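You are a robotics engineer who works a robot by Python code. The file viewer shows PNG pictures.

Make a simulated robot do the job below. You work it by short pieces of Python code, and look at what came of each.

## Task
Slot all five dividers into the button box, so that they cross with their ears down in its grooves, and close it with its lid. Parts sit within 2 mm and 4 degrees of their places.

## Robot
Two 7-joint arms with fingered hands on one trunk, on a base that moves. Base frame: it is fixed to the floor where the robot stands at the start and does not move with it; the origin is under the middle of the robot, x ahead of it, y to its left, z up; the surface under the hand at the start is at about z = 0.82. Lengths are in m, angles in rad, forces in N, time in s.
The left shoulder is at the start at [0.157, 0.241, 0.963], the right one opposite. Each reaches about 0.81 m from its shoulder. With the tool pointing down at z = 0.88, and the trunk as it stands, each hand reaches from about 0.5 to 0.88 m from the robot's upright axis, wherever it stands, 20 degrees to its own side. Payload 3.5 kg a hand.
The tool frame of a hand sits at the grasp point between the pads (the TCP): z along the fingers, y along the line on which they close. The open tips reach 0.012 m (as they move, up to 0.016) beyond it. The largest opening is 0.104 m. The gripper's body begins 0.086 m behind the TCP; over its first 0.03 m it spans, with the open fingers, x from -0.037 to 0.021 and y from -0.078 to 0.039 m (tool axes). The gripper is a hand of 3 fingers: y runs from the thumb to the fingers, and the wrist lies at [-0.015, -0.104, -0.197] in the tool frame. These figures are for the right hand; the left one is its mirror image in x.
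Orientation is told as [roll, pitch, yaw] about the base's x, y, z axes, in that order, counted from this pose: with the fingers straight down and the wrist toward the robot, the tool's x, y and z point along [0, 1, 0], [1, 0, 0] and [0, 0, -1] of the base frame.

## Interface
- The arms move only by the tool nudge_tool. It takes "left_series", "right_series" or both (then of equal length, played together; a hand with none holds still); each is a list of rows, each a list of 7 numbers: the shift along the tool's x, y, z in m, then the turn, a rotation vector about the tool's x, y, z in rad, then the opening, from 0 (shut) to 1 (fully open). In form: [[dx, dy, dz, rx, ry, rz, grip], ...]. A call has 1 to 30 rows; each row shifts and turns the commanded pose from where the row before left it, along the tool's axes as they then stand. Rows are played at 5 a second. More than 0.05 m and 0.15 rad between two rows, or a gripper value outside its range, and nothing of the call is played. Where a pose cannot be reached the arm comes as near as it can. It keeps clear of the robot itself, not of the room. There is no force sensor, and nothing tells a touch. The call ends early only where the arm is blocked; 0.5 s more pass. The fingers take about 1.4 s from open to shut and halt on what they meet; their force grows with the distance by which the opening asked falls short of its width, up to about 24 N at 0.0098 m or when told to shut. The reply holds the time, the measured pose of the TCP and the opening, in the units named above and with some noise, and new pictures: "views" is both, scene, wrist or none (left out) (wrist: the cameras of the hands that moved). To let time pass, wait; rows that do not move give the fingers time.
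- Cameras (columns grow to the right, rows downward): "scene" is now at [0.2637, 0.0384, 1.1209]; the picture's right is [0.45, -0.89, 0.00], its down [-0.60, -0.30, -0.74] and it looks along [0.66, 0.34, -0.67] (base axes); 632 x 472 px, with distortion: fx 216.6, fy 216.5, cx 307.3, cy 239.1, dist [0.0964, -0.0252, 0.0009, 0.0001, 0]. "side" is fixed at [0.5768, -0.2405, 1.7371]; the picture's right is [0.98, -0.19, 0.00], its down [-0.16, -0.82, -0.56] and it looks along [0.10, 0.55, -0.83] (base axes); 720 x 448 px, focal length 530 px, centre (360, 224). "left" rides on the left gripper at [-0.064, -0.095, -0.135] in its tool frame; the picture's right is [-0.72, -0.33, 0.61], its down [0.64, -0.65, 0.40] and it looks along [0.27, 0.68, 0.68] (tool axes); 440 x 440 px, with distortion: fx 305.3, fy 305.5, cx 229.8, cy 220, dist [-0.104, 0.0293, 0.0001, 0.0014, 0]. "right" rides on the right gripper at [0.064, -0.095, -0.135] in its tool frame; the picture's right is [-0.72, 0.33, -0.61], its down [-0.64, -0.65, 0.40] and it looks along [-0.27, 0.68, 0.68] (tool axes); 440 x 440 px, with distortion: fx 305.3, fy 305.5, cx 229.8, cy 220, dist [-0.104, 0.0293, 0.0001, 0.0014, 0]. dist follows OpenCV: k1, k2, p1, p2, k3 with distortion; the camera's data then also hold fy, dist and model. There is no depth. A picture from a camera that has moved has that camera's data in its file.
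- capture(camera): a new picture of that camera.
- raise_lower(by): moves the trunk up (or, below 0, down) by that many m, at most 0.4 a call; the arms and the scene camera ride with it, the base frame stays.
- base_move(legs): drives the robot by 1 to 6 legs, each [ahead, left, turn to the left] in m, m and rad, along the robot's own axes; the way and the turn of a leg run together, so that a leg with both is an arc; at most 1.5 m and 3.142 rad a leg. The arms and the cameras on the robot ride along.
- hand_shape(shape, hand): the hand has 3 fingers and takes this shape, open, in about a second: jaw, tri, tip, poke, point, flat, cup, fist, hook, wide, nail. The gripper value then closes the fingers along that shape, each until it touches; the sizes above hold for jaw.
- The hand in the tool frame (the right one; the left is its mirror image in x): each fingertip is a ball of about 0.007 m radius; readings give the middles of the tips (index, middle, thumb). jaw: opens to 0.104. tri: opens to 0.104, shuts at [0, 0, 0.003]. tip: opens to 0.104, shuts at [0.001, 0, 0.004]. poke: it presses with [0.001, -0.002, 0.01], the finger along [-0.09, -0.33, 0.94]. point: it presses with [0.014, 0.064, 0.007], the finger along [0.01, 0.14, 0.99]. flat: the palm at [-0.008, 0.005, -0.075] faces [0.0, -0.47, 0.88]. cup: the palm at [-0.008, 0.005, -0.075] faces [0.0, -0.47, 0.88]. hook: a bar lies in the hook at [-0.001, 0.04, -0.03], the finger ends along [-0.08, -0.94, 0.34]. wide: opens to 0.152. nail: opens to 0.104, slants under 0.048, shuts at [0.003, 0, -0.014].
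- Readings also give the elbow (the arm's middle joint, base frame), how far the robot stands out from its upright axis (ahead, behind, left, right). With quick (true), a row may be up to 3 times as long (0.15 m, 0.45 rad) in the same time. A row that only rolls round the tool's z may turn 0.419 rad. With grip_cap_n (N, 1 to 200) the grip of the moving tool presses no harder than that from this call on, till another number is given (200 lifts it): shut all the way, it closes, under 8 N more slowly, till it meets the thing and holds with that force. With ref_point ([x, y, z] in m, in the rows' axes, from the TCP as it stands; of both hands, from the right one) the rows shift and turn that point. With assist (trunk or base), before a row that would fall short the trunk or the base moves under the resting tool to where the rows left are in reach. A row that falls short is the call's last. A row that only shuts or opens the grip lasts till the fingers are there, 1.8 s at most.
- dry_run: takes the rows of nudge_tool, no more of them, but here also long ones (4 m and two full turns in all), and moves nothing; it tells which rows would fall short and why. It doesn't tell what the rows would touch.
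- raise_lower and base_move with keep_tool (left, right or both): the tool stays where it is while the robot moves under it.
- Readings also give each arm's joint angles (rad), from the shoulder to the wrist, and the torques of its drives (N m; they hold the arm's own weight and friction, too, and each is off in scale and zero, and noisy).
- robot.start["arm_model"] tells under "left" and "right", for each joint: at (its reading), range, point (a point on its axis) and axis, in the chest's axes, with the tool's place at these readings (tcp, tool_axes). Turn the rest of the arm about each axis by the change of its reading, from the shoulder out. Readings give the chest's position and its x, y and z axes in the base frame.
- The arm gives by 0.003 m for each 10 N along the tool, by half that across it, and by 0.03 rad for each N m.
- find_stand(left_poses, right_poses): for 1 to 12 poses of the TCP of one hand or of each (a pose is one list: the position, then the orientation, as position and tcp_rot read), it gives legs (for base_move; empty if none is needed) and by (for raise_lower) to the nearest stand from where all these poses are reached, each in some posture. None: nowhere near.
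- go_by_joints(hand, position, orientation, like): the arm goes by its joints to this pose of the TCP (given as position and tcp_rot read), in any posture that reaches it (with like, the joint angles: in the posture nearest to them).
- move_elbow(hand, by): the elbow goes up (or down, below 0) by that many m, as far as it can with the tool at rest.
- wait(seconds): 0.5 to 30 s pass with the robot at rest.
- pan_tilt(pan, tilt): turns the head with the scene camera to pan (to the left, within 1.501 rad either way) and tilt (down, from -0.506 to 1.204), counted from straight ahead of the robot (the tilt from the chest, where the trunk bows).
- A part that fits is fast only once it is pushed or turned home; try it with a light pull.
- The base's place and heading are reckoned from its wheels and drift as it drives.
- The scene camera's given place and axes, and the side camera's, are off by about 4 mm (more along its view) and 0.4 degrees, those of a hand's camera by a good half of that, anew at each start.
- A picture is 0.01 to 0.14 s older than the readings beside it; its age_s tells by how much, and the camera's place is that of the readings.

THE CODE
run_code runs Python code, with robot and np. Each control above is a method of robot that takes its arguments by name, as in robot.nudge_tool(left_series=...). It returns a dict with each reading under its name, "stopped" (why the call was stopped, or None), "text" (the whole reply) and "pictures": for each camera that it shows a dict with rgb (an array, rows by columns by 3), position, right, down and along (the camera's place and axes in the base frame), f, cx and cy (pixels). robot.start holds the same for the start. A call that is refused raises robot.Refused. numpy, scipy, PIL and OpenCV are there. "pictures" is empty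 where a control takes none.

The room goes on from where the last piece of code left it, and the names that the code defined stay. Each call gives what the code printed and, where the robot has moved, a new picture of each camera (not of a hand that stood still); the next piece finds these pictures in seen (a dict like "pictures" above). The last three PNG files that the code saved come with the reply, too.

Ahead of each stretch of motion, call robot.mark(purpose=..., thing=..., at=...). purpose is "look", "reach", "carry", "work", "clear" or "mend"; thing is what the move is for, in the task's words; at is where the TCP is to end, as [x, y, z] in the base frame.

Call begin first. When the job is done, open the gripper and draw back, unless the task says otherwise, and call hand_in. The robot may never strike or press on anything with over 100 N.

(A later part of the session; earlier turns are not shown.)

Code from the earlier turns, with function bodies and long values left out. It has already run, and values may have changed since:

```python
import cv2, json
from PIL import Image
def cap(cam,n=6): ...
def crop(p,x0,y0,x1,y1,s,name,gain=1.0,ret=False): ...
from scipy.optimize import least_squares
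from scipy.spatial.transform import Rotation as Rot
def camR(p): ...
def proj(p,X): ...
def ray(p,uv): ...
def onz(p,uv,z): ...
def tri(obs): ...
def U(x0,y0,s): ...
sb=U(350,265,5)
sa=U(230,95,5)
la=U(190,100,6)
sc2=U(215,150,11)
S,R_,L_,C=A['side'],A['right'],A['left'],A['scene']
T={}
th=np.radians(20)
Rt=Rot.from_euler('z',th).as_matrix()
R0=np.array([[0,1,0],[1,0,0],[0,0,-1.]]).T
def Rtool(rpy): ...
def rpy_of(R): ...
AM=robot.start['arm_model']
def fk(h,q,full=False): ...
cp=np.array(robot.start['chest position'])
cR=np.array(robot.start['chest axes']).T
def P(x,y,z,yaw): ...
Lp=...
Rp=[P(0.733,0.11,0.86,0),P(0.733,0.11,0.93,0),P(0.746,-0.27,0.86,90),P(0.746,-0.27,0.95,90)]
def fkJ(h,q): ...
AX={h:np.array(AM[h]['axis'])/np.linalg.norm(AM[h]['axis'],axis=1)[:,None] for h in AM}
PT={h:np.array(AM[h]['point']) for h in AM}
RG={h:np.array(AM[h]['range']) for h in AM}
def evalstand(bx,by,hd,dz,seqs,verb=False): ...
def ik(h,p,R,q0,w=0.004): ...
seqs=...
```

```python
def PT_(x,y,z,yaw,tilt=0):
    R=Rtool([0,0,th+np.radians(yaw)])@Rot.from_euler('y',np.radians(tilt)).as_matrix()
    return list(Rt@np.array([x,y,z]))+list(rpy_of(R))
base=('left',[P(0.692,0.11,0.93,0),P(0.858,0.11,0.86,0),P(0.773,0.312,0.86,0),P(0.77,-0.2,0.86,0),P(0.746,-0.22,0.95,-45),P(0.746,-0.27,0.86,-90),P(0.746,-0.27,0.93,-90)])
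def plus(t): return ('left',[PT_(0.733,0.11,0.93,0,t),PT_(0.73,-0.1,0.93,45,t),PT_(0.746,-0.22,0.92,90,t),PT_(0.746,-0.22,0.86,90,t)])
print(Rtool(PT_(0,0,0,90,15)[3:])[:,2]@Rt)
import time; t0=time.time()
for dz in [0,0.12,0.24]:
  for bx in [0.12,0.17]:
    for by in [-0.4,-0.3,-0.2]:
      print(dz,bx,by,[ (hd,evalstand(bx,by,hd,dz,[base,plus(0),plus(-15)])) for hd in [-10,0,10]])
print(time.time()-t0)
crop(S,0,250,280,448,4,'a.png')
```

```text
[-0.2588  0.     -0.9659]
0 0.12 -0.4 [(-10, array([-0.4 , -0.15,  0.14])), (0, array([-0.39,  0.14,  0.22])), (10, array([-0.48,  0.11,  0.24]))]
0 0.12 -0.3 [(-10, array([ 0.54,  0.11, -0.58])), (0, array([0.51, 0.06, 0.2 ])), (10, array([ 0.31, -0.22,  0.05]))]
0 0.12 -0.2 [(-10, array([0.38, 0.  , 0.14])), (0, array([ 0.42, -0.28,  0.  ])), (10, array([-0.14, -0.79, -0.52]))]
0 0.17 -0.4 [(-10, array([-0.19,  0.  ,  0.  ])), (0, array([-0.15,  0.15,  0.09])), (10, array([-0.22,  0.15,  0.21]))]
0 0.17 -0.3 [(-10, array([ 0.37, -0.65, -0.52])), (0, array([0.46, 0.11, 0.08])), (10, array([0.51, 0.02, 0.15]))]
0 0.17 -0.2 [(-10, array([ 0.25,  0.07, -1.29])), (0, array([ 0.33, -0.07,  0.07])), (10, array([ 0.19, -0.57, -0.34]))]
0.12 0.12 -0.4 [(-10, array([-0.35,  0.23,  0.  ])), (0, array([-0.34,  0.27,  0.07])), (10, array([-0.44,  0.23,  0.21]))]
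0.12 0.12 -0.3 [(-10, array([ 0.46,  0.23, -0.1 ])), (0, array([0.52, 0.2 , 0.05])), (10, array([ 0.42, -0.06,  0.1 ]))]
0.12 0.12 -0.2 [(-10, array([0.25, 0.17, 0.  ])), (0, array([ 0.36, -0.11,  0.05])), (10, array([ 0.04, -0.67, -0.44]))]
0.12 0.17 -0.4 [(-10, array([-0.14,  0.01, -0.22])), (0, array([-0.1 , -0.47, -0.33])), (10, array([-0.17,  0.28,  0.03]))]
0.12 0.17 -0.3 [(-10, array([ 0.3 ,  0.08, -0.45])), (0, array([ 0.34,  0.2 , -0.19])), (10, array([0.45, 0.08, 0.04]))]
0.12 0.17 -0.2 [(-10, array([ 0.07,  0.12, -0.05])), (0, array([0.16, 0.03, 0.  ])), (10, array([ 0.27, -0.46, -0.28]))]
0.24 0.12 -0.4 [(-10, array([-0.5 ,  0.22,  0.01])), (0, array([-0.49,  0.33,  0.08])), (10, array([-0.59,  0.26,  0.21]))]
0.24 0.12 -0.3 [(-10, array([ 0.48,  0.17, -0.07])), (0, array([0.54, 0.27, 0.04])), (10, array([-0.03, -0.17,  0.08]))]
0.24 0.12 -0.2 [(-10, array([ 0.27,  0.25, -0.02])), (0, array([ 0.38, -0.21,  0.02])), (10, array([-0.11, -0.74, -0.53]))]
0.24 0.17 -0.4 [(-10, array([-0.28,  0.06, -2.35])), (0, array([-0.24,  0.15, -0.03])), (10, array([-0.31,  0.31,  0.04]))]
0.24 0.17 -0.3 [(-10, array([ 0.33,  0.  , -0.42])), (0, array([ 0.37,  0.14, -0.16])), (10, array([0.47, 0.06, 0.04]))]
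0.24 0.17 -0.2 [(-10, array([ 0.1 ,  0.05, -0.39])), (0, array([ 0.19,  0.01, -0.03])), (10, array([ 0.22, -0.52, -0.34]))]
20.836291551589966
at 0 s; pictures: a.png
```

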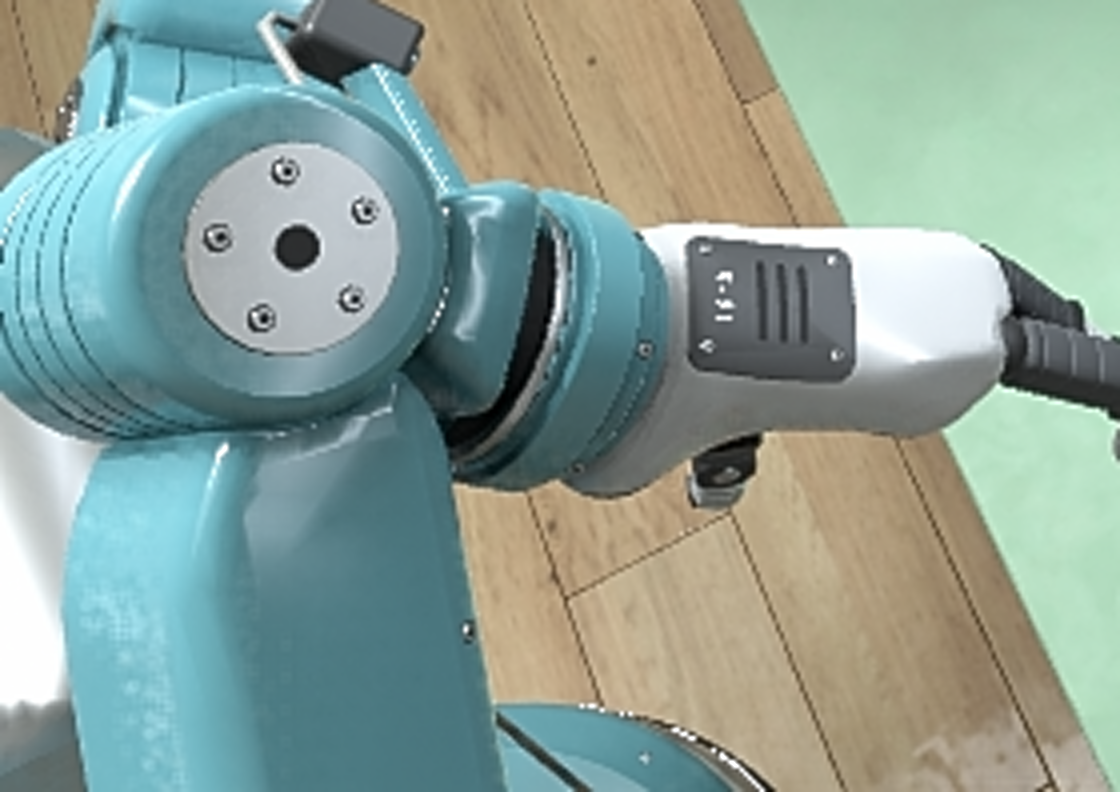

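```python
for z in [0.15,0.25,0.35]:
    print(z,[ (onz(S,uv,z).round(3),np.linalg.norm(onz(S,uv,z)[:2]).round(3)) for uv in [(140,426),(170,433),(192,447)]])
for z in [0.35,0.45,0.55]:
    print('shelf',z,[Rt.T@onz(C,uv,z) for uv in [(142,351),(550,416)]])
for z in [0.1,0.2,0.3]:
    print('shelf2',z,[Rt.T@onz(C,uv,z) for uv in [(186,386),(478,437)]])
print(Rt.T@onz(C,(190,398),0),Rt.T@onz(C,(472,452),0))
print(evalstand(0.13,-0.31,-2,0.12,[base,plus(0)],True))
print(evalstand(0.13,-0.32,-2,0.0,[plus(0)],True))
```

```text
0.15 [(array([0.025, 0.236, 0.15 ]), np.float64(0.237)), (array([0.109, 0.2  , 0.15 ]), np.float64(0.228)), (array([0.17, 0.15, 0.15]), np.float64(0.227))]
0.25 [(array([0.059, 0.206, 0.25 ]), np.float64(0.214)), (array([0.139, 0.172, 0.25 ]), np.float64(0.221)), (array([0.196, 0.126, 0.25 ]), np.float64(0.233))]
0.35 [(array([0.094, 0.176, 0.35 ]), np.float64(0.199)), (array([0.168, 0.145, 0.35 ]), np.float64(0.222)), (array([0.222, 0.101, 0.35 ]), np.float64(0.244))]
shelf 0.35 [array([0.5025, 0.5176, 0.35  ]), array([ 0.4893, -0.6768,  0.35  ])]
shelf 0.45 [array([0.4712, 0.4434, 0.45  ]), array([ 0.4597, -0.596 ,  0.45  ])]
shelf 0.55 [array([0.4399, 0.3693, 0.55  ]), array([ 0.4301, -0.5153,  0.55  ])]
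shelf2 0.1 [array([0.4777, 0.4481, 0.1   ]), array([ 0.4677, -0.6063,  0.1   ])]
shelf2 0.2 [array([0.4565, 0.3989, 0.2   ]), array([ 0.4475, -0.5522,  0.2   ])]
shelf2 0.3 [array([0.4353, 0.3497, 0.3   ]), array([ 0.4272, -0.4981,  0.3   ])]
[0.4618 0.4582 0.    ] [ 0.443  -0.6213  0.    ]
left [0.692 0.11  0.93 ] 0 [ 0.79  1.62 -0.28  2.02  1.35 -1.09  0.54] 0.0 0.49 elbow [0.33 0.23 1.1 ]
left [0.858 0.11  0.86 ] 0 [ 1.57  1.   -1.03  1.27  1.15 -1.08  0.26] 0.0 0.93 elbow [0.48 0.16 1.03]
left [0.773 0.312 0.86 ] 0 [ 1.52  1.24 -0.94  0.88  1.59 -1.04 -0.44] 0.0 0.85 elbow [0.42 0.2  1.05]
left [ 0.77 -0.2   0.86] 0 [ 1.98  0.64 -1.68  1.89  0.91 -1.32  1.4 ] 0.0 0.63 elbow [0.56 0.07 1.08]
left [ 0.746 -0.22   0.95 ] -45 [ 1.99  0.74 -1.39  1.84  1.41 -1.15  0.38] 0.0 0.68 elbow [0.54 0.1  1.09]
left [ 0.746 -0.27   0.86 ] -90 [ 1.79  0.52 -1.39  1.43  1.82 -1.14 -0.72] 0.0 0.87 elbow [0.57 0.04 1.04]
left [ 0.746 -0.27   0.93 ] -90 [ 1.94  0.51 -1.38  1.42  1.91 -1.22 -0.67] 0.0 0.78 elbow [0.58 0.04 1.08]
left [0.733 0.11  0.93 ] 0 [ 1.65  1.44 -1.08  1.87  1.3  -1.17  0.49] 0.0 0.64 elbow [0.37 0.22 1.08]
left [ 0.73 -0.1   0.93] 45 [ 2.43  0.68 -1.99  1.99  1.29 -1.64  2.08] 0.0 0.37 elbow [0.53 0.09 1.19]
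left [ 0.746 -0.22   0.92 ] 90 [ 2.42 -0.   -2.18  1.25  1.91 -1.77  2.62] 0.0001 0.24 elbow [ 0.57 -0.11  1.2 ]
left [ 0.746 -0.22   0.86 ] 90 [ 2.27  0.   -2.16  1.26  1.8  -1.72  2.69] 0.0001 0.28 elbow [ 0.59 -0.11  1.16]
[0.49 0.24]
left [0.733 0.11  0.93 ] 0 [ 2.14  1.34 -1.23  1.7   1.43 -1.48  0.37] 0.0 0.53 elbow [0.4  0.2  0.99]
left [ 0.73 -0.1   0.93] 45 [ 2.65  0.68 -1.89  1.85  1.49 -1.76  1.85] 0.0 0.25 elbow [0.5  0.08 1.12]
left [ 0.746 -0.22   0.92 ] 90 [ 2.65 -0.03 -2.22  1.13  2.06 -1.9   2.4 ] 0.0001 0.11 elbow [ 0.54 -0.12  1.14]
left [ 0.746 -0.22   0.86 ] 90 [ 2.55  0.01 -2.2   1.23  1.99 -1.82  2.53] 0.0001 0.19 elbow [ 0.56 -0.11  1.12]
[0.11]
at 0 s; pictures: none, as the robot has not moved
```

```python
robot.mark(purpose='reach',thing='dividers and button box (working height)',at=[0.415,0.387,1.077])
r=robot.raise_lower(by=0.13,keep_tool='both')
print(r['text'])
```

```text
clock: 2.7
left_position: [0.4156, 0.3869, 1.0759]
left_tcp_rot: [-0.001, 0.002, 0.001]
left_gripper_width: 0.1036
left_shape: jaw
left_fingertips: [[-0.0058, 0.0578, 0.0031], [0.0111, 0.0593, 0.004], [0.0002, -0.059, 0.0021]]
left_joint angles: [2.557, 1.555, -1.628, 2.185, 1.602, -1.614, 0.63]
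left_joint torques: [5.82, -6.02, 6.38, -2.11, -0.21, 0.27, 0.06]
left_elbow: [0.1275, 0.5427, 1.1188]
right_position: [0.4732, -0.0053, 1.146]
right_tcp_rot: [0.001, 0.001, 0.001]
right_gripper_width: 0.1036
right_shape: jaw
right_fingertips: [[0.0057, 0.0576, 0.0025], [-0.0115, 0.0593, 0.0035], [0.0001, -0.0589, 0.0017]]
right_joint angles: [2.36, 0.25, -1.351, 1.705, -1.627, 1.778, -1.7]
right_joint torques: [13.28, 0.37, 3.52, -4.53, -0.52, 0.05, 0.02]
right_elbow: [0.3524, -0.2885, 1.2593]
trunk travel left (down, up): [-0.195, 0.559]
robot x, y, heading: [-0.0039, -0.0001, 0.007]
stands out: [0.549, 0.24, 0.606, 0.347]
chest position: [0.0809, 0.0003, 1.1011]
chest axes: [[0.9738, 0.0, -0.2274], [0.0, 1.0, 0.0], [0.2274, 0.0, 0.9738]]
head pan, tilt: [0.471, 0.737]
at 3 s; pictures: scene, side
```

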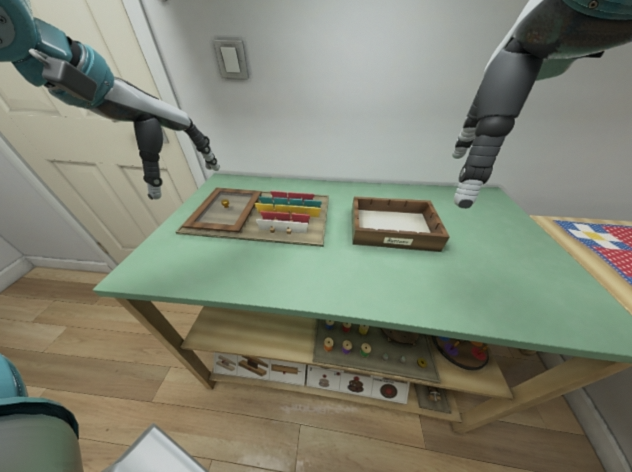

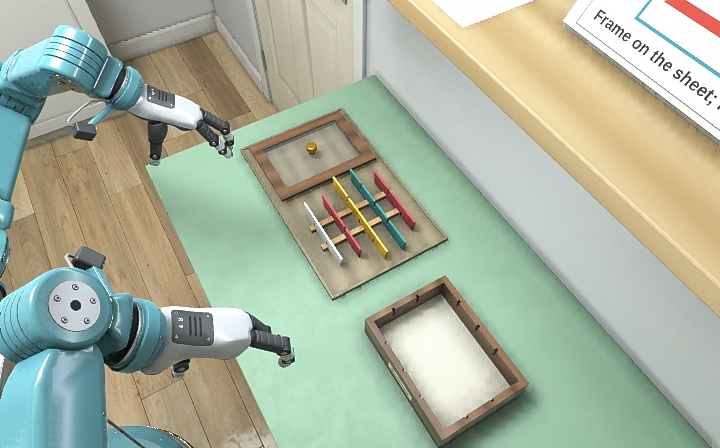

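```python
A2={'scene':cap('scene',4)}
cp=np.array(r['chest position']); cR=np.array(r['chest axes']).T
for bx in [0.13,0.15,0.17]:
    for by in [-0.34,-0.3,-0.26]:
      print(bx,by,[ (hd,evalstand(bx,by,hd,0,[base,plus(0)])) for hd in [-12,-6,0]])
print(evalstand(0.15,-0.3,-6,0,[base,plus(0)],True))
```

```text
0.13 -0.34 [(-12, array([-0.13,  0.24])), (-6, array([-0.17,  0.23])), (0, array([-0.24,  0.21]))]
0.13 -0.3 [(-12, array([0.57, 0.23])), (-6, array([0.49, 0.2 ])), (0, array([-0.02,  0.15]))]
0.13 -0.26 [(-12, array([0.48, 0.2 ])), (-6, array([0.54, 0.15])), (0, array([ 0.54, -0.04]))]
0.15 -0.34 [(-12, array([-0.03,  0.25])), (-6, array([-0.06,  0.25])), (0, array([-0.13,  0.23]))]
0.15 -0.3 [(-12, array([0.5 , 0.25])), (-6, array([0.55, 0.23])), (0, array([0.57, 0.18]))]
0.15 -0.26 [(-12, array([0.41, 0.22])), (-6, array([0.46, 0.18])), (0, array([0.54, 0.09]))]
0.17 -0.34 [(-12, array([0.48, 0.21])), (-6, array([0.45, 0.27])), (0, array([0.23, 0.25]))]
0.17 -0.3 [(-12, array([0.43, 0.21])), (-6, array([0.48, 0.25])), (0, array([0.54, 0.21]))]
0.17 -0.26 [(-12, array([0.34, 0.22])), (-6, array([0.39, 0.21])), (0, array([0.46, 0.15]))]
left [0.692 0.11  0.93 ] 0 [ 0.88  1.61 -0.57  1.96  1.31 -1.06  0.55] 0.0 0.55 elbow [0.33 0.23 1.11]
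left [0.858 0.11  0.86 ] 0 [ 1.33  0.97 -0.89  1.15  1.1  -1.08  0.19] 0.0 0.93 elbow [0.48 0.14 1.03]
left [0.773 0.312 0.86 ] 0 [ 1.3   1.2  -0.83  0.75  1.54 -1.04 -0.5 ] 0.0 0.71 elbow [0.43 0.19 1.05]
left [ 0.77 -0.2   0.86] 0 [ 1.77  0.67 -1.67  1.79  0.89 -1.28  1.35] 0.0 0.73 elbow [0.55 0.07 1.09]
left [ 0.746 -0.22   0.95 ] -45 [ 1.82  0.78 -1.44  1.75  1.41 -1.1   0.33] 0.0 0.76 elbow [0.53 0.09 1.11]
left [ 0.746 -0.27   0.86 ] -90 [ 1.61  0.53 -1.38  1.3   1.84 -1.14 -0.8 ] 0.0 0.87 elbow [0.56 0.03 1.05]
left [ 0.746 -0.27   0.93 ] -90 [ 1.76  0.53 -1.39  1.3   1.92 -1.22 -0.75] 0.0 0.79 elbow [0.56 0.03 1.09]
left [0.733 0.11  0.93 ] 0 [ 1.48  1.45 -1.12  1.8   1.28 -1.13  0.49] 0.0 0.71 elbow [0.37 0.22 1.09]
left [ 0.73 -0.1   0.93] 45 [ 2.23  0.7  -2.02  1.91  1.25 -1.61  2.05] 0.0 0.4 elbow [0.52 0.08 1.19]
left [ 0.746 -0.22   0.92 ] 90 [ 2.17  0.03 -2.2   1.12  1.85 -1.78  2.56] 0.0001 0.23 elbow [ 0.56 -0.12  1.19]
left [ 0.746 -0.22   0.86 ] 90 [ 2.03  0.03 -2.16  1.11  1.74 -1.74  2.62] 0.0001 0.27 elbow [ 0.57 -0.12  1.15]
[0.55 0.23]
at 3 s; pictures: none, as the robot has not moved
```

```python
tgt=Rt@np.array([0.155,-0.28,0]); a=np.radians(14)
V=np.array([[np.sin(a)/a,-(1-np.cos(a))/a],[(1-np.cos(a))/a,np.sin(a)/a]])
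leg=np.linalg.solve(V,tgt[:2]); print(tgt,leg)
robot.mark(purpose='reach',thing='dividers and button box (stand at the table)',at=[0.555,0.267,1.076])
r=robot.base_move(legs=[[float(leg[0]),float(leg[1]),float(a)]])
print(r['text'])
```

```text
[ 0.2414 -0.2101  0.    ] [ 0.2145 -0.2385]
clock: 5.1
left_position: [0.5491, 0.2722, 1.0753]
left_tcp_rot: [0.0, 0.0, 0.262]
left_gripper_width: 0.1036
left_shape: jaw
left_fingertips: [[-0.0058, 0.0578, 0.0031], [0.0111, 0.0593, 0.004], [0.0002, -0.059, 0.0021]]
left_joint angles: [2.557, 1.557, -1.627, 2.185, 1.604, -1.616, 0.628]
left_joint torques: [5.29, -5.81, 6.09, -1.58, -0.29, 0.34, 0.03]
left_elbow: [0.2256, 0.351, 1.1204]
right_position: [0.7048, -0.0915, 1.1474]
right_tcp_rot: [0.0, 0.0, 0.259]
right_gripper_width: 0.1036
right_shape: jaw
right_fingertips: [[0.0057, 0.0576, 0.0025], [-0.0115, 0.0593, 0.0035], [0.0001, -0.0589, 0.0017]]
right_joint angles: [2.361, 0.248, -1.351, 1.705, -1.627, 1.78, -1.7]
right_joint torques: [12.35, 0.93, 3.31, -4.04, -0.56, -0.02, 0.02]
right_elbow: [0.6562, -0.3927, 1.259]
trunk travel left (down, up): [-0.195, 0.559]
robot x, y, heading: [0.244, -0.2063, 0.259]
stands out: [0.549, 0.24, 0.606, 0.347]
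chest position: [0.3249, -0.187, 1.1001]
chest axes: [[0.9413, 0.2497, -0.2272], [-0.2564, 0.9666, 0.0002], [0.2196, 0.058, 0.9739]]
head pan, tilt: [0.471, 0.737]
at 5 s; pictures: scene, right, left, side
```

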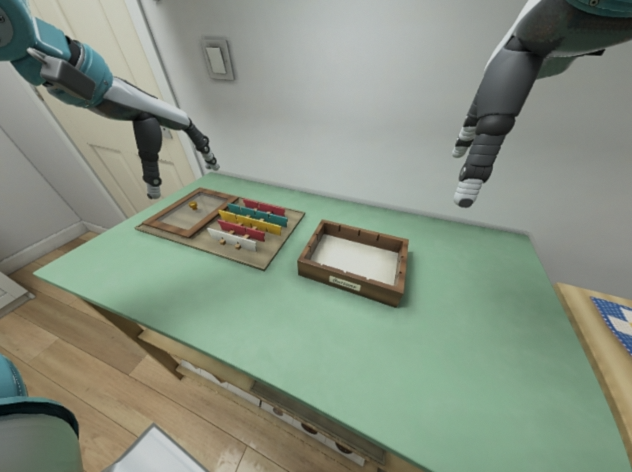

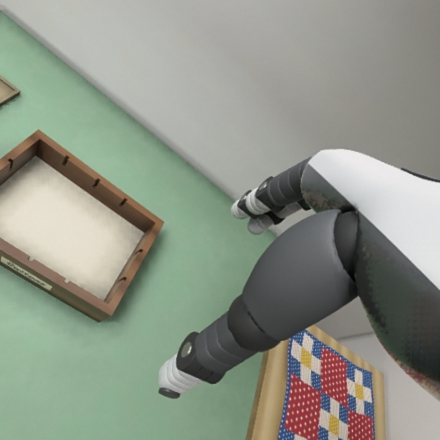

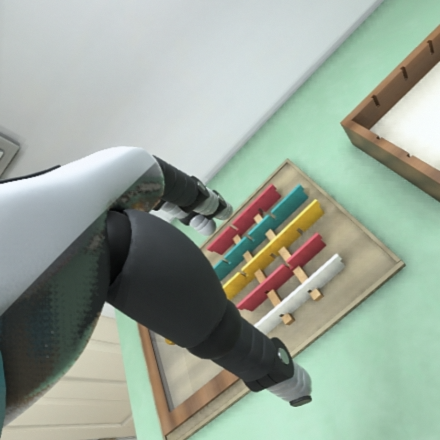

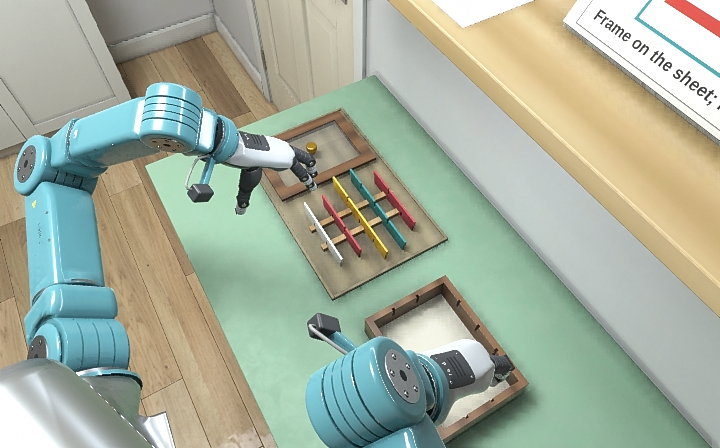

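```python
for i in range(3):
    rr=robot.capture(camera='left'); p=rr['pictures']['left']; print(list(rr.keys()),p['position'],p['along'],p['right'])
B={c:cap(c,8) for c in ['scene','side','left','right']}
crop(B['left'],190,150,410,360,6,'a.png')
crop(B['right'],0,120,180,330,6,'b.png')
crop(B['scene'],290,210,420,315,10,'c.png',1.3)
```

```text
['stopped', 'text', 'taken', 'pictures'] [0.4741 0.1888 1.2092] [ 0.5911  0.4356 -0.6789] [-0.1298 -0.7793 -0.613 ]
['stopped', 'text', 'taken', 'pictures'] [0.4741 0.1888 1.2092] [ 0.5911  0.4356 -0.6789] [-0.1298 -0.7793 -0.613 ]
['stopped', 'text', 'taken', 'pictures'] [0.4741 0.1888 1.2092] [ 0.5911  0.4356 -0.6789] [-0.1298 -0.7793 -0.613 ]
at 5 s; pictures: a.png, b.png, c.png
```

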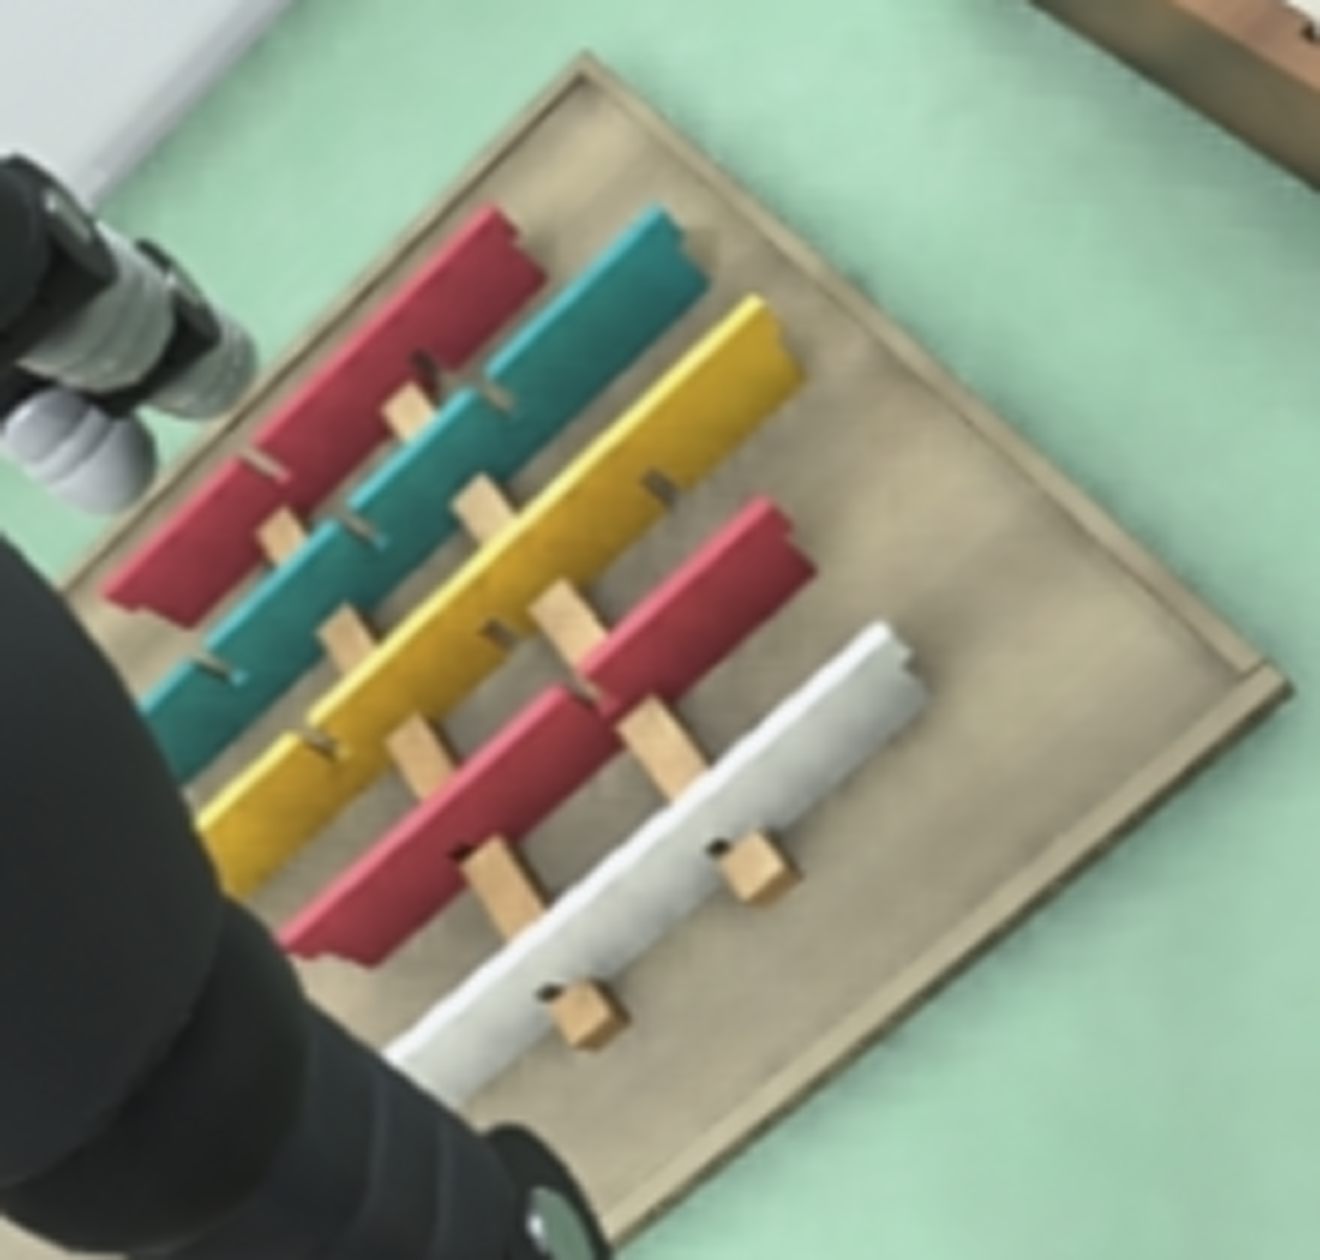

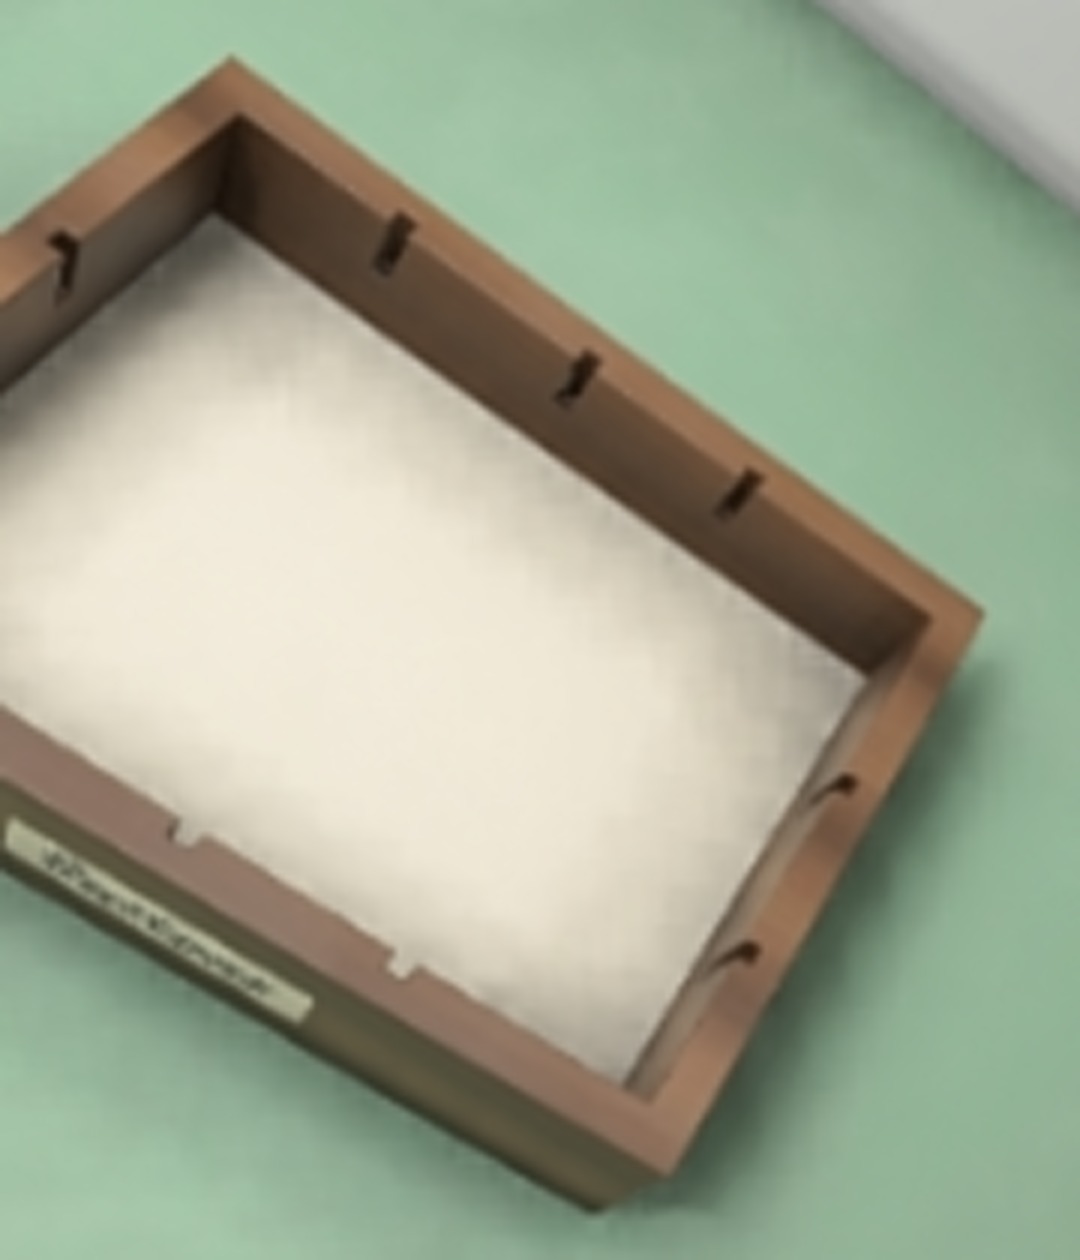

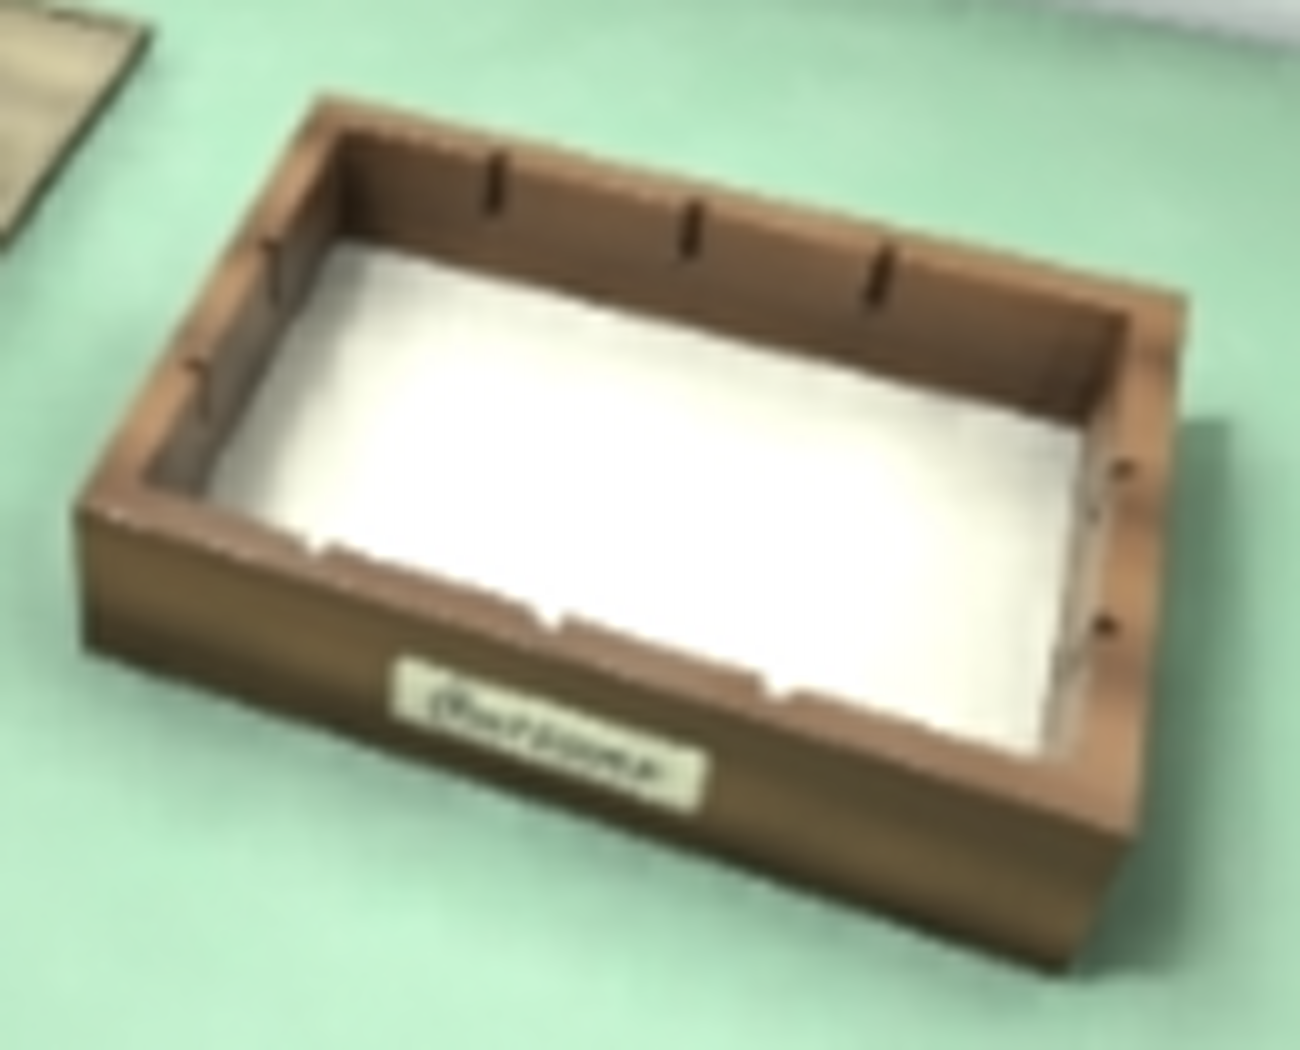

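```python
def rv(v): return cv2.Rodrigues(np.asarray(v,float))[0]
def Rz(a): return np.array([[np.cos(a),-np.sin(a),0],[np.sin(a),np.cos(a),0],[0,0,1]])
def adj(p,c=None,o=None):
    q=dict(p); R=camR(p).T; t=np.array(p['position'],float)
    u,_,vt=np.linalg.svd(R); R=u@vt
    if c is not None:
        t=t+R@c[:3]; R=R@rv(c[3:6])
    if o is not None:
        Q=Rz(o[2]); cc=np.array([0.75,0.2,0]); t=Q@(t-cc)+cc+np.r_[o[:2],0]; R=Q@R
    q['position']=t; q['right'],q['down'],q['along']=R.T; return q
# box frame: x along short side (away), y along long side, z=0 at rim
def box_edges(d):
    W,Lb,wall,H,fl,gw,gd,gh,gx,gy=d[:10]; w,l=W/2,Lb/2; wi,li=w-wall,l-wall; E=[]
    def add(a,b,n): E.append((a,b,n))
    for s in (1,-1):
        add((s*w,-l,0),(s*w,l,0),'o'); add((-w,s*l,0),(w,s*l,0),'o')
        add((s*w,-l,-H),(s*w,l,-H),'b'); add((-w,s*l,-H),(w,s*l,-H),'b')
        add((s*wi,-li,-fl),(s*wi,li,-fl),'f'); add((-wi,s*li,-fl),(wi,s*li,-fl),'f')
        for t in (1,-1): add((s*w,t*l,0),(s*w,t*l,-H),'v')
        ys=[-li,-gy-gw/2,-gy+gw/2,-gw/2,gw/2,gy-gw/2,gy+gw/2,li]
        for i in range(0,8,2): add((s*wi,ys[i],0),(s*wi,ys[i+1],0),'i')
        for y in ys[1:-1]:
            add((s*wi,y,0),(s*wi,y,-gh),'g'); add((s*wi,y,0),(s*(wi+gd),y,0),'gt')
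        for y in (-gy,0,gy):
            add((s*(wi+gd),y-gw/2,0),(s*(wi+gd),y+gw/2,0),'gt'); add((s*wi,y-gw/2,-gh),(s*wi,y+gw/2,-gh),'gb')
        xs=[-wi,-gx-gw/2,-gx+gw/2,gx-gw/2,gx+gw/2,wi]
        for i in range(0,6,2): add((xs[i],s*li,0),(xs[i+1],s*li,0),'i')
        for x in xs[1:-1]:
            add((x,s*li,0),(x,s*li,-gh),'g'); add((x,s*li,0),(x,s*(li+gd),0),'gt')
        for x in (-gx,gx):
            add((x-gw/2,s*(li+gd),0),(x+gw/2,s*(li+gd),0),'gt'); add((x-gw/2,s*li,-gh),(x+gw/2,s*li,-gh),'gb')
    return np.array([e[0] for e in E],float),np.array([e[1] for e in E],float),[e[2] for e in E]
def box_solids(d):
    W,Lb,wall,H,fl=d[:5]; w,l=W/2,Lb/2; wi,li=w-wall,l-wall
    return [((wi,-l,-H),(w,l,0)),((-w,-l,-H),(-wi,l,0)),((-w,li,-H),(w,l,0)),((-w,-l,-H),(w,-li,0)),((-w,-l,-H),(w,l,-fl))]
# divider frame: x thickness, y length (+y = left in the rack), z=0 top edge
SL={'white':[(1,'d'),(-1,'d')],'red1':[(1,'d'),(-1,'u')],'red2':[(1,'u'),(-1,'d')],'yellow':[(1,'u'),(0,'d'),(-1,'d')],'teal':[(1,'u'),(0,'u'),(-1,'u')]}
def div_dims(n,dd):
    Ll,Ls,tk,Hd,el,eh,sw,sd,px,py=dd[:10]; lg=n in('teal','yellow')
    return (Ll if lg else Ls)/2,tk/2,Hd,el,eh,sw,sd,(py if lg else px)
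def div_outline(n,dd):
    l,t,Hd,el,eh,sw,sd,pp=div_dims(n,dd); o=[(-l,0)]
    for k,u in SL[n][::-1]:
        if u=='u': o+=[(k*pp-sw/2,0),(k*pp-sw/2,-sd),(k*pp+sw/2,-sd),(k*pp+sw/2,0)]
    o+=[(l,0),(l,-eh),(l-el,-eh),(l-el,-Hd)]
    for k,u in SL[n]:
        if u=='d': o+=[(k*pp+sw/2,-Hd),(k*pp+sw/2,-Hd+sd),(k*pp-sw/2,-Hd+sd),(k*pp-sw/2,-Hd)]
    o+=[(-l+el,-Hd),(-l+el,-eh),(-l,-eh)]
    return o,t
def div_edges(n,dd):
    o,t=div_outline(n,dd); a=[];b=[];g=[]
    for i in range(len(o)):
        p,q=o[i],o[(i+1)%len(o)]
        for s in (1,-1):
            a.append((s*t,)+p); b.append((s*t,)+q); g.append('top' if p[1]==0 and q[1]==0 else 'bot' if p[1]==q[1]==-dd[3] else 'vert' if p[0]==q[0] else 'h')
        a.append((-t,)+p); b.append((t,)+p); g.append('x')
    return np.array(a,float),np.array(b,float),g
def div_solids(n,dd):
    l,t,Hd,el,eh,sw,sd,pp=div_dims(n,dd); out=[((-t,-l,-eh),(t,-l+el+0.001,0)),((-t,l-el-0.001,-eh),(t,l,0))]
    y=-l+el
    for k,u in SL[n][::-1]:
        out.append(((-t,y,-Hd),(t,k*pp-sw/2,0))); y=k*pp+sw/2
        out.append(((-t,y-sw-0.001,-Hd if u=='u' else -Hd+sd),(t,y+0.001,-sd if u=='u' else 0)))
    out.append(((-t,y,-Hd),(t,l-el,0))); return out
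def visible(cam,X,solids,eps=0.00015):
    vis=np.ones(len(X),bool)
    for R,t,bs in solids:
        o=(cam-t)@R; D=(X-t)@R-o; D=np.where(np.abs(D)<1e-9,1e-9,D)
        for lo,hi in bs:
            t1=(np.array(lo)+eps-o)/D; t2=(np.array(hi)-eps-o)/D
            tn=np.minimum(t1,t2).max(1); tf=np.maximum(t1,t2).min(1)
            vis&=~((tn<tf)&(tn<1)&(tf>0))
    return vis
def overlay(p,objs,solids,box,s,name=None,gain=1.0,pts=None):
    x0,y0,x1,y1=box; im=np.ascontiguousarray(crop(p,x0,y0,x1,y1,s,None,gain,True))
    for (a,b,g),R,t,col in objs:
        for i in range(len(a)):
            n=max(2,int(np.linalg.norm(a[i]-b[i])/0.001)); X=(a[i]+np.linspace(0,1,n)[:,None]*(b[i]-a[i]))@R.T+t
            v=visible(p['position'],X,solids)&((X-p['position'])@p['along']>0.03); uv=(proj(p,X)-[x0,y0])*s-0.5
            for j in range(n-1):
                if v[j] and v[j+1] and np.abs(uv[j]).max()<4000: cv2.line(im,tuple((uv[j]*16).astype(int)),tuple((uv[j+1]*16).astype(int)),col,1,cv2.LINE_AA,4)
    if pts is not None:
        for u in pts: cv2.circle(im,tuple((((u-[x0,y0])*s-0.5)*16).astype(int)),24,(255,0,255),-1,cv2.LINE_AA,4)
    if name: Image.fromarray(im).save(name)
    return im
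# rough look at groove places on the rim plane
rb2=U(0,120,6)
bc=np.array([0.7763,0.0481,0.8793]); Rb=Rz(np.radians(19.5))
for nm,p,u,L in [('side',S,sb,[(471,88),(121,281),(841,578),(547,178),(644,300),(736,417),(336,151),(215,216),(176,388),(265,526),(349,656),(586,763),(714,680)]),
  ('rightB',B['right'],rb2,[(232,55),(984,613),(668,1173),(239,114),(932,617),(650,1103),(408,216),(594,354),(756,472),(60,234),(856,785),(758,953),(180,846),(400,977)])]:
    print(nm)
    for xy in L: print(xy,((onz(p,u(*xy),0.8793)-bc)@Rb*1000).round(1))
```

```text
side
(471, 88) [ 72.7 102.6   0. ]
(121, 281) [-75.7 102.5   0. ]
(841, 578) [  72.9 -104.3    0. ]
(547, 178) [75.2 59.7  0. ]
(644, 300) [76.6  5.3  0. ]
(736, 417) [ 77.6 -44.    0. ]
(336, 151) [ 16.4 106.3   0. ]
(215, 216) [-34.5 106.8   0. ]
(176, 388) [-79.8  59.8   0. ]
(265, 526) [-79.6   4.7   0. ]
(349, 656) [-79.3 -44.4   0. ]
(586, 763) [ -33.8 -109.4    0. ]
(714, 680) [  16.8 -109.3    0. ]
rightB
(232, 55) [ 92.7 110.    0. ]
(984, 613) [  91.7 -119.9    0. ]
(668, 1173) [ -78.4 -120.     0. ]
(239, 114) [80.  98.3  0. ]
(932, 617) [  80.6 -108.3    0. ]
(650, 1103) [ -67.4 -109.1    0. ]
(408, 216) [85.4 54.7  0. ]
(594, 354) [85.1 -0.   0. ]
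(756, 472) [ 85.2 -49.5   0. ]
(60, 234) [ 25.8 102.4   0. ]
(856, 785) [  26.  -113.4    0. ]
(758, 953) [ -24.9 -113.2    0. ]
(180, 846) [-72.3  -1.1   0. ]
(400, 977) [-71.7 -50.9   0. ]
at 5 s; pictures: none, as the robot has not moved
```

```python
def onplane(p,uv,X0,n):
    v=ray(p,uv); return p['position']+v*((X0-p['position'])@n)/(v@n)
n_=Rz(np.radians(20.5))[:,0]
lb=U(190,150,6)
for nm,a,b,L in [('white','wL','wR',[(C,sc2(352,522)),(C,sc2(582,541)),(L_,la(643,720)),(L_,la(760,552)),(S,sa(422,648)),(S,sa(482,738))]),
 ('red1','r1L','r1R',[(C,sc2(630,355)),(L_,la(601,456)),(L_,la(533,660)),(S,sa(577,668)),(S,sa(511,602))]),
 ('yellow','yL','yR',[(C,sc2(408,253)),(L_,la(366,602)),(L_,la(511,491)),(L_,la(621,331)),(S,sa(591,515)),(S,sa(647,625)),(S,sa(716,723))]),
 ('teal','tL','tR',[(C,sc2(405,175)),(C,sc2(623,188)),(C,sc2(820,200)),(L_,la(247,593)),(L_,la(354,440)),(L_,la(454,300)),(S,sa(658,448)),(S,sa(724,540)),(S,sa(790,622))]),
 ('red2','r2L','r2R',[(C,sc2(613,120)),(L_,la(252,437)),(L_,la(384,339)),(S,sa(797,473)),(S,sa(853,590))])]:
    c=(T[a]+T[b])/2; print(nm,[((onplane(p,uv,c,n_)-c)@Rz(np.radians(20.5))*1000)[1:].round(0).tolist() for p,uv in L])
```

```text
white [[34.0, -16.0], [-16.0, -17.0], [36.0, -25.0], [-16.0, -27.0], [42.0, -41.0], [-9.0, -42.0]]
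red1 [[-19.0, 6.0], [-16.0, -2.0], [37.0, -25.0], [-16.0, -13.0], [40.0, -35.0]]
yellow [[44.0, 5.0], [48.0, -3.0], [-2.0, -26.0], [-58.0, -26.0], [43.0, -7.0], [-1.0, -32.0], [-55.0, -35.0]]
teal [[58.0, 5.0], [4.0, 5.0], [-45.0, 5.0], [64.0, -1.0], [10.0, -2.0], [-41.0, -4.0], [60.0, -7.0], [7.0, -11.0], [-42.0, -9.0]]
red2 [[19.0, 3.0], [25.0, -4.0], [-26.0, -25.0], [18.0, -3.0], [-27.0, -33.0]]
at 5 s; pictures: none, as the robot has not moved
```

```python
cp0=np.array([0.0809,0.0003,1.1011]); cR0=np.array([[0.9738,0.0,-0.2274],[0,1,0],[0.2274,0,0.9738]]).T
cp,cR=cp0,cR0
q_now=np.array(r['left_joint angles'])
def evalstand(bx,by,hd,dz,seqs,verb=False):
    Rb=Rz(th+np.radians(hd)); tb=Rt@np.array([bx,by,dz])
    Rc=Rb@cR; pc=Rb@cp+tb; out=[]
    for h,seq in seqs:
        q=np.array([1.7,0.8,-1.4,1.7,1.3,-1.2,0.5]); mm=9
        for s in seq:
            p=Rc.T@(np.array(s[:3])-pc); R=Rc.T@Rtool(s[3:])
            q,e,m=ik(h,p,R,q)
            if e>0.002: m=-e*10
            mm=min(mm,m)
            if verb: print(h,np.round(Rt.T@s[:3],3),round(np.degrees(s[5]-th)),q.round(2),round(e,4),round(m,2),'elbow',(Rt.T@(Rc@fkJ(h,q)[3][3]+pc)).round(2))
        out.append(mm)
    return np.round(out,2)
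s_rack0=('left',[P(0.775,0.11,0.92,0),P(0.858,0.11,0.86,0),P(0.716,-0.2,0.86,0),P(0.716,-0.2,0.93,0)])
s_box90=('left',[P(0.746,-0.16,0.93,-90),P(0.746,-0.26,0.86,-90)])
s_box180=('left',[P(0.746,-0.16,0.93,-90),P(0.765,-0.2,0.93,-135),P(0.765,-0.2,0.92,-180),P(0.765,-0.2,0.86,-180)])
s_rack180=('left',[P(0.73,0.11,0.93,-90),P(0.73,0.11,0.93,-135),P(0.733,0.11,0.91,-180),P(0.733,0.11,0.86,-180)])
s_p90=('left',[P(0.733,0.11,0.93,0),P(0.73,-0.1,0.93,45),P(0.746,-0.21,0.92,90),P(0.746,-0.265,0.92,90),P(0.746,-0.265,0.86,90)])
s_lid=('left',[P(0.773,0.312,0.86,30),P(0.773,0.312,0.93,30)])
print('now',evalstand(0.158,-0.277,-5.2,0,[s_rack0,s_box90,s_box180,s_rack180,s_p90,s_lid]))
for hd in [-30,-45,-60,-75]:
    for by in [-0.25,-0.15,-0.05,0.05,0.15]:
        print(hd,by,evalstand(0.165,by,hd,0,[s_rack0,s_box90,s_box180,s_rack180,s_p90,s_lid]))
```

```text
now [ 0.51  0.73 -0.27 -0.16  0.14  0.86]
-30 -0.25 [0.09 0.65 0.16 0.07 0.03 0.47]
-30 -0.15 [0.29 0.66 0.15 0.22 0.12 0.45]
-30 -0.05 [ 0.25  0.8  -0.09  0.13 -0.13  0.44]
-30 0.05 [ 0.29  0.66 -0.58  0.22 -0.8   0.3 ]
-30 0.15 [ 0.22 -0.2  -1.14  0.25 -1.51  0.24]
-45 -0.25 [-0.2   0.49  0.28  0.    0.    0.18]
-45 -0.15 [ 0.05  0.49  0.2   0.22 -0.03  0.19]
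-45 -0.05 [0.16 0.55 0.21 0.3  0.01 0.13]
-45 0.05 [ 0.12  0.74 -0.06  0.11 -0.25  0.24]
-45 0.15 [ 0.22  0.79 -0.6   0.26 -0.95  0.14]
-60 -0.25 [-0.34  0.17  0.17 -0.35 -0.04  0.16]
-60 -0.15 [-0.27  0.36  0.31  0.   -0.33 -0.09]
-60 -0.05 [-0.06  0.42  0.2   0.04 -0.2   0.04]
-60 0.05 [ 0.06  0.53  0.21  0.17 -0.19 -0.41]
-60 0.15 [ 0.08  0.76 -0.13  0.35 -0.41  0.07]
-75 -0.25 [-0.78 -0.16 -0.16 -0.81 -1.34 -0.25]
-75 -0.15 [-0.84  0.    0.   -0.35 -0.65 -0.06]
-75 -0.05 [-0.49  0.2   0.2  -0.45 -0.85  0.03]
-75 0.05 [-0.34  0.44  0.16 -0.19 -0.51 -0.48]
-75 0.15 [ 0.05  0.59  0.17  0.01 -0.22 -0.53]
at 5 s; pictures: none, as the robot has not moved
```

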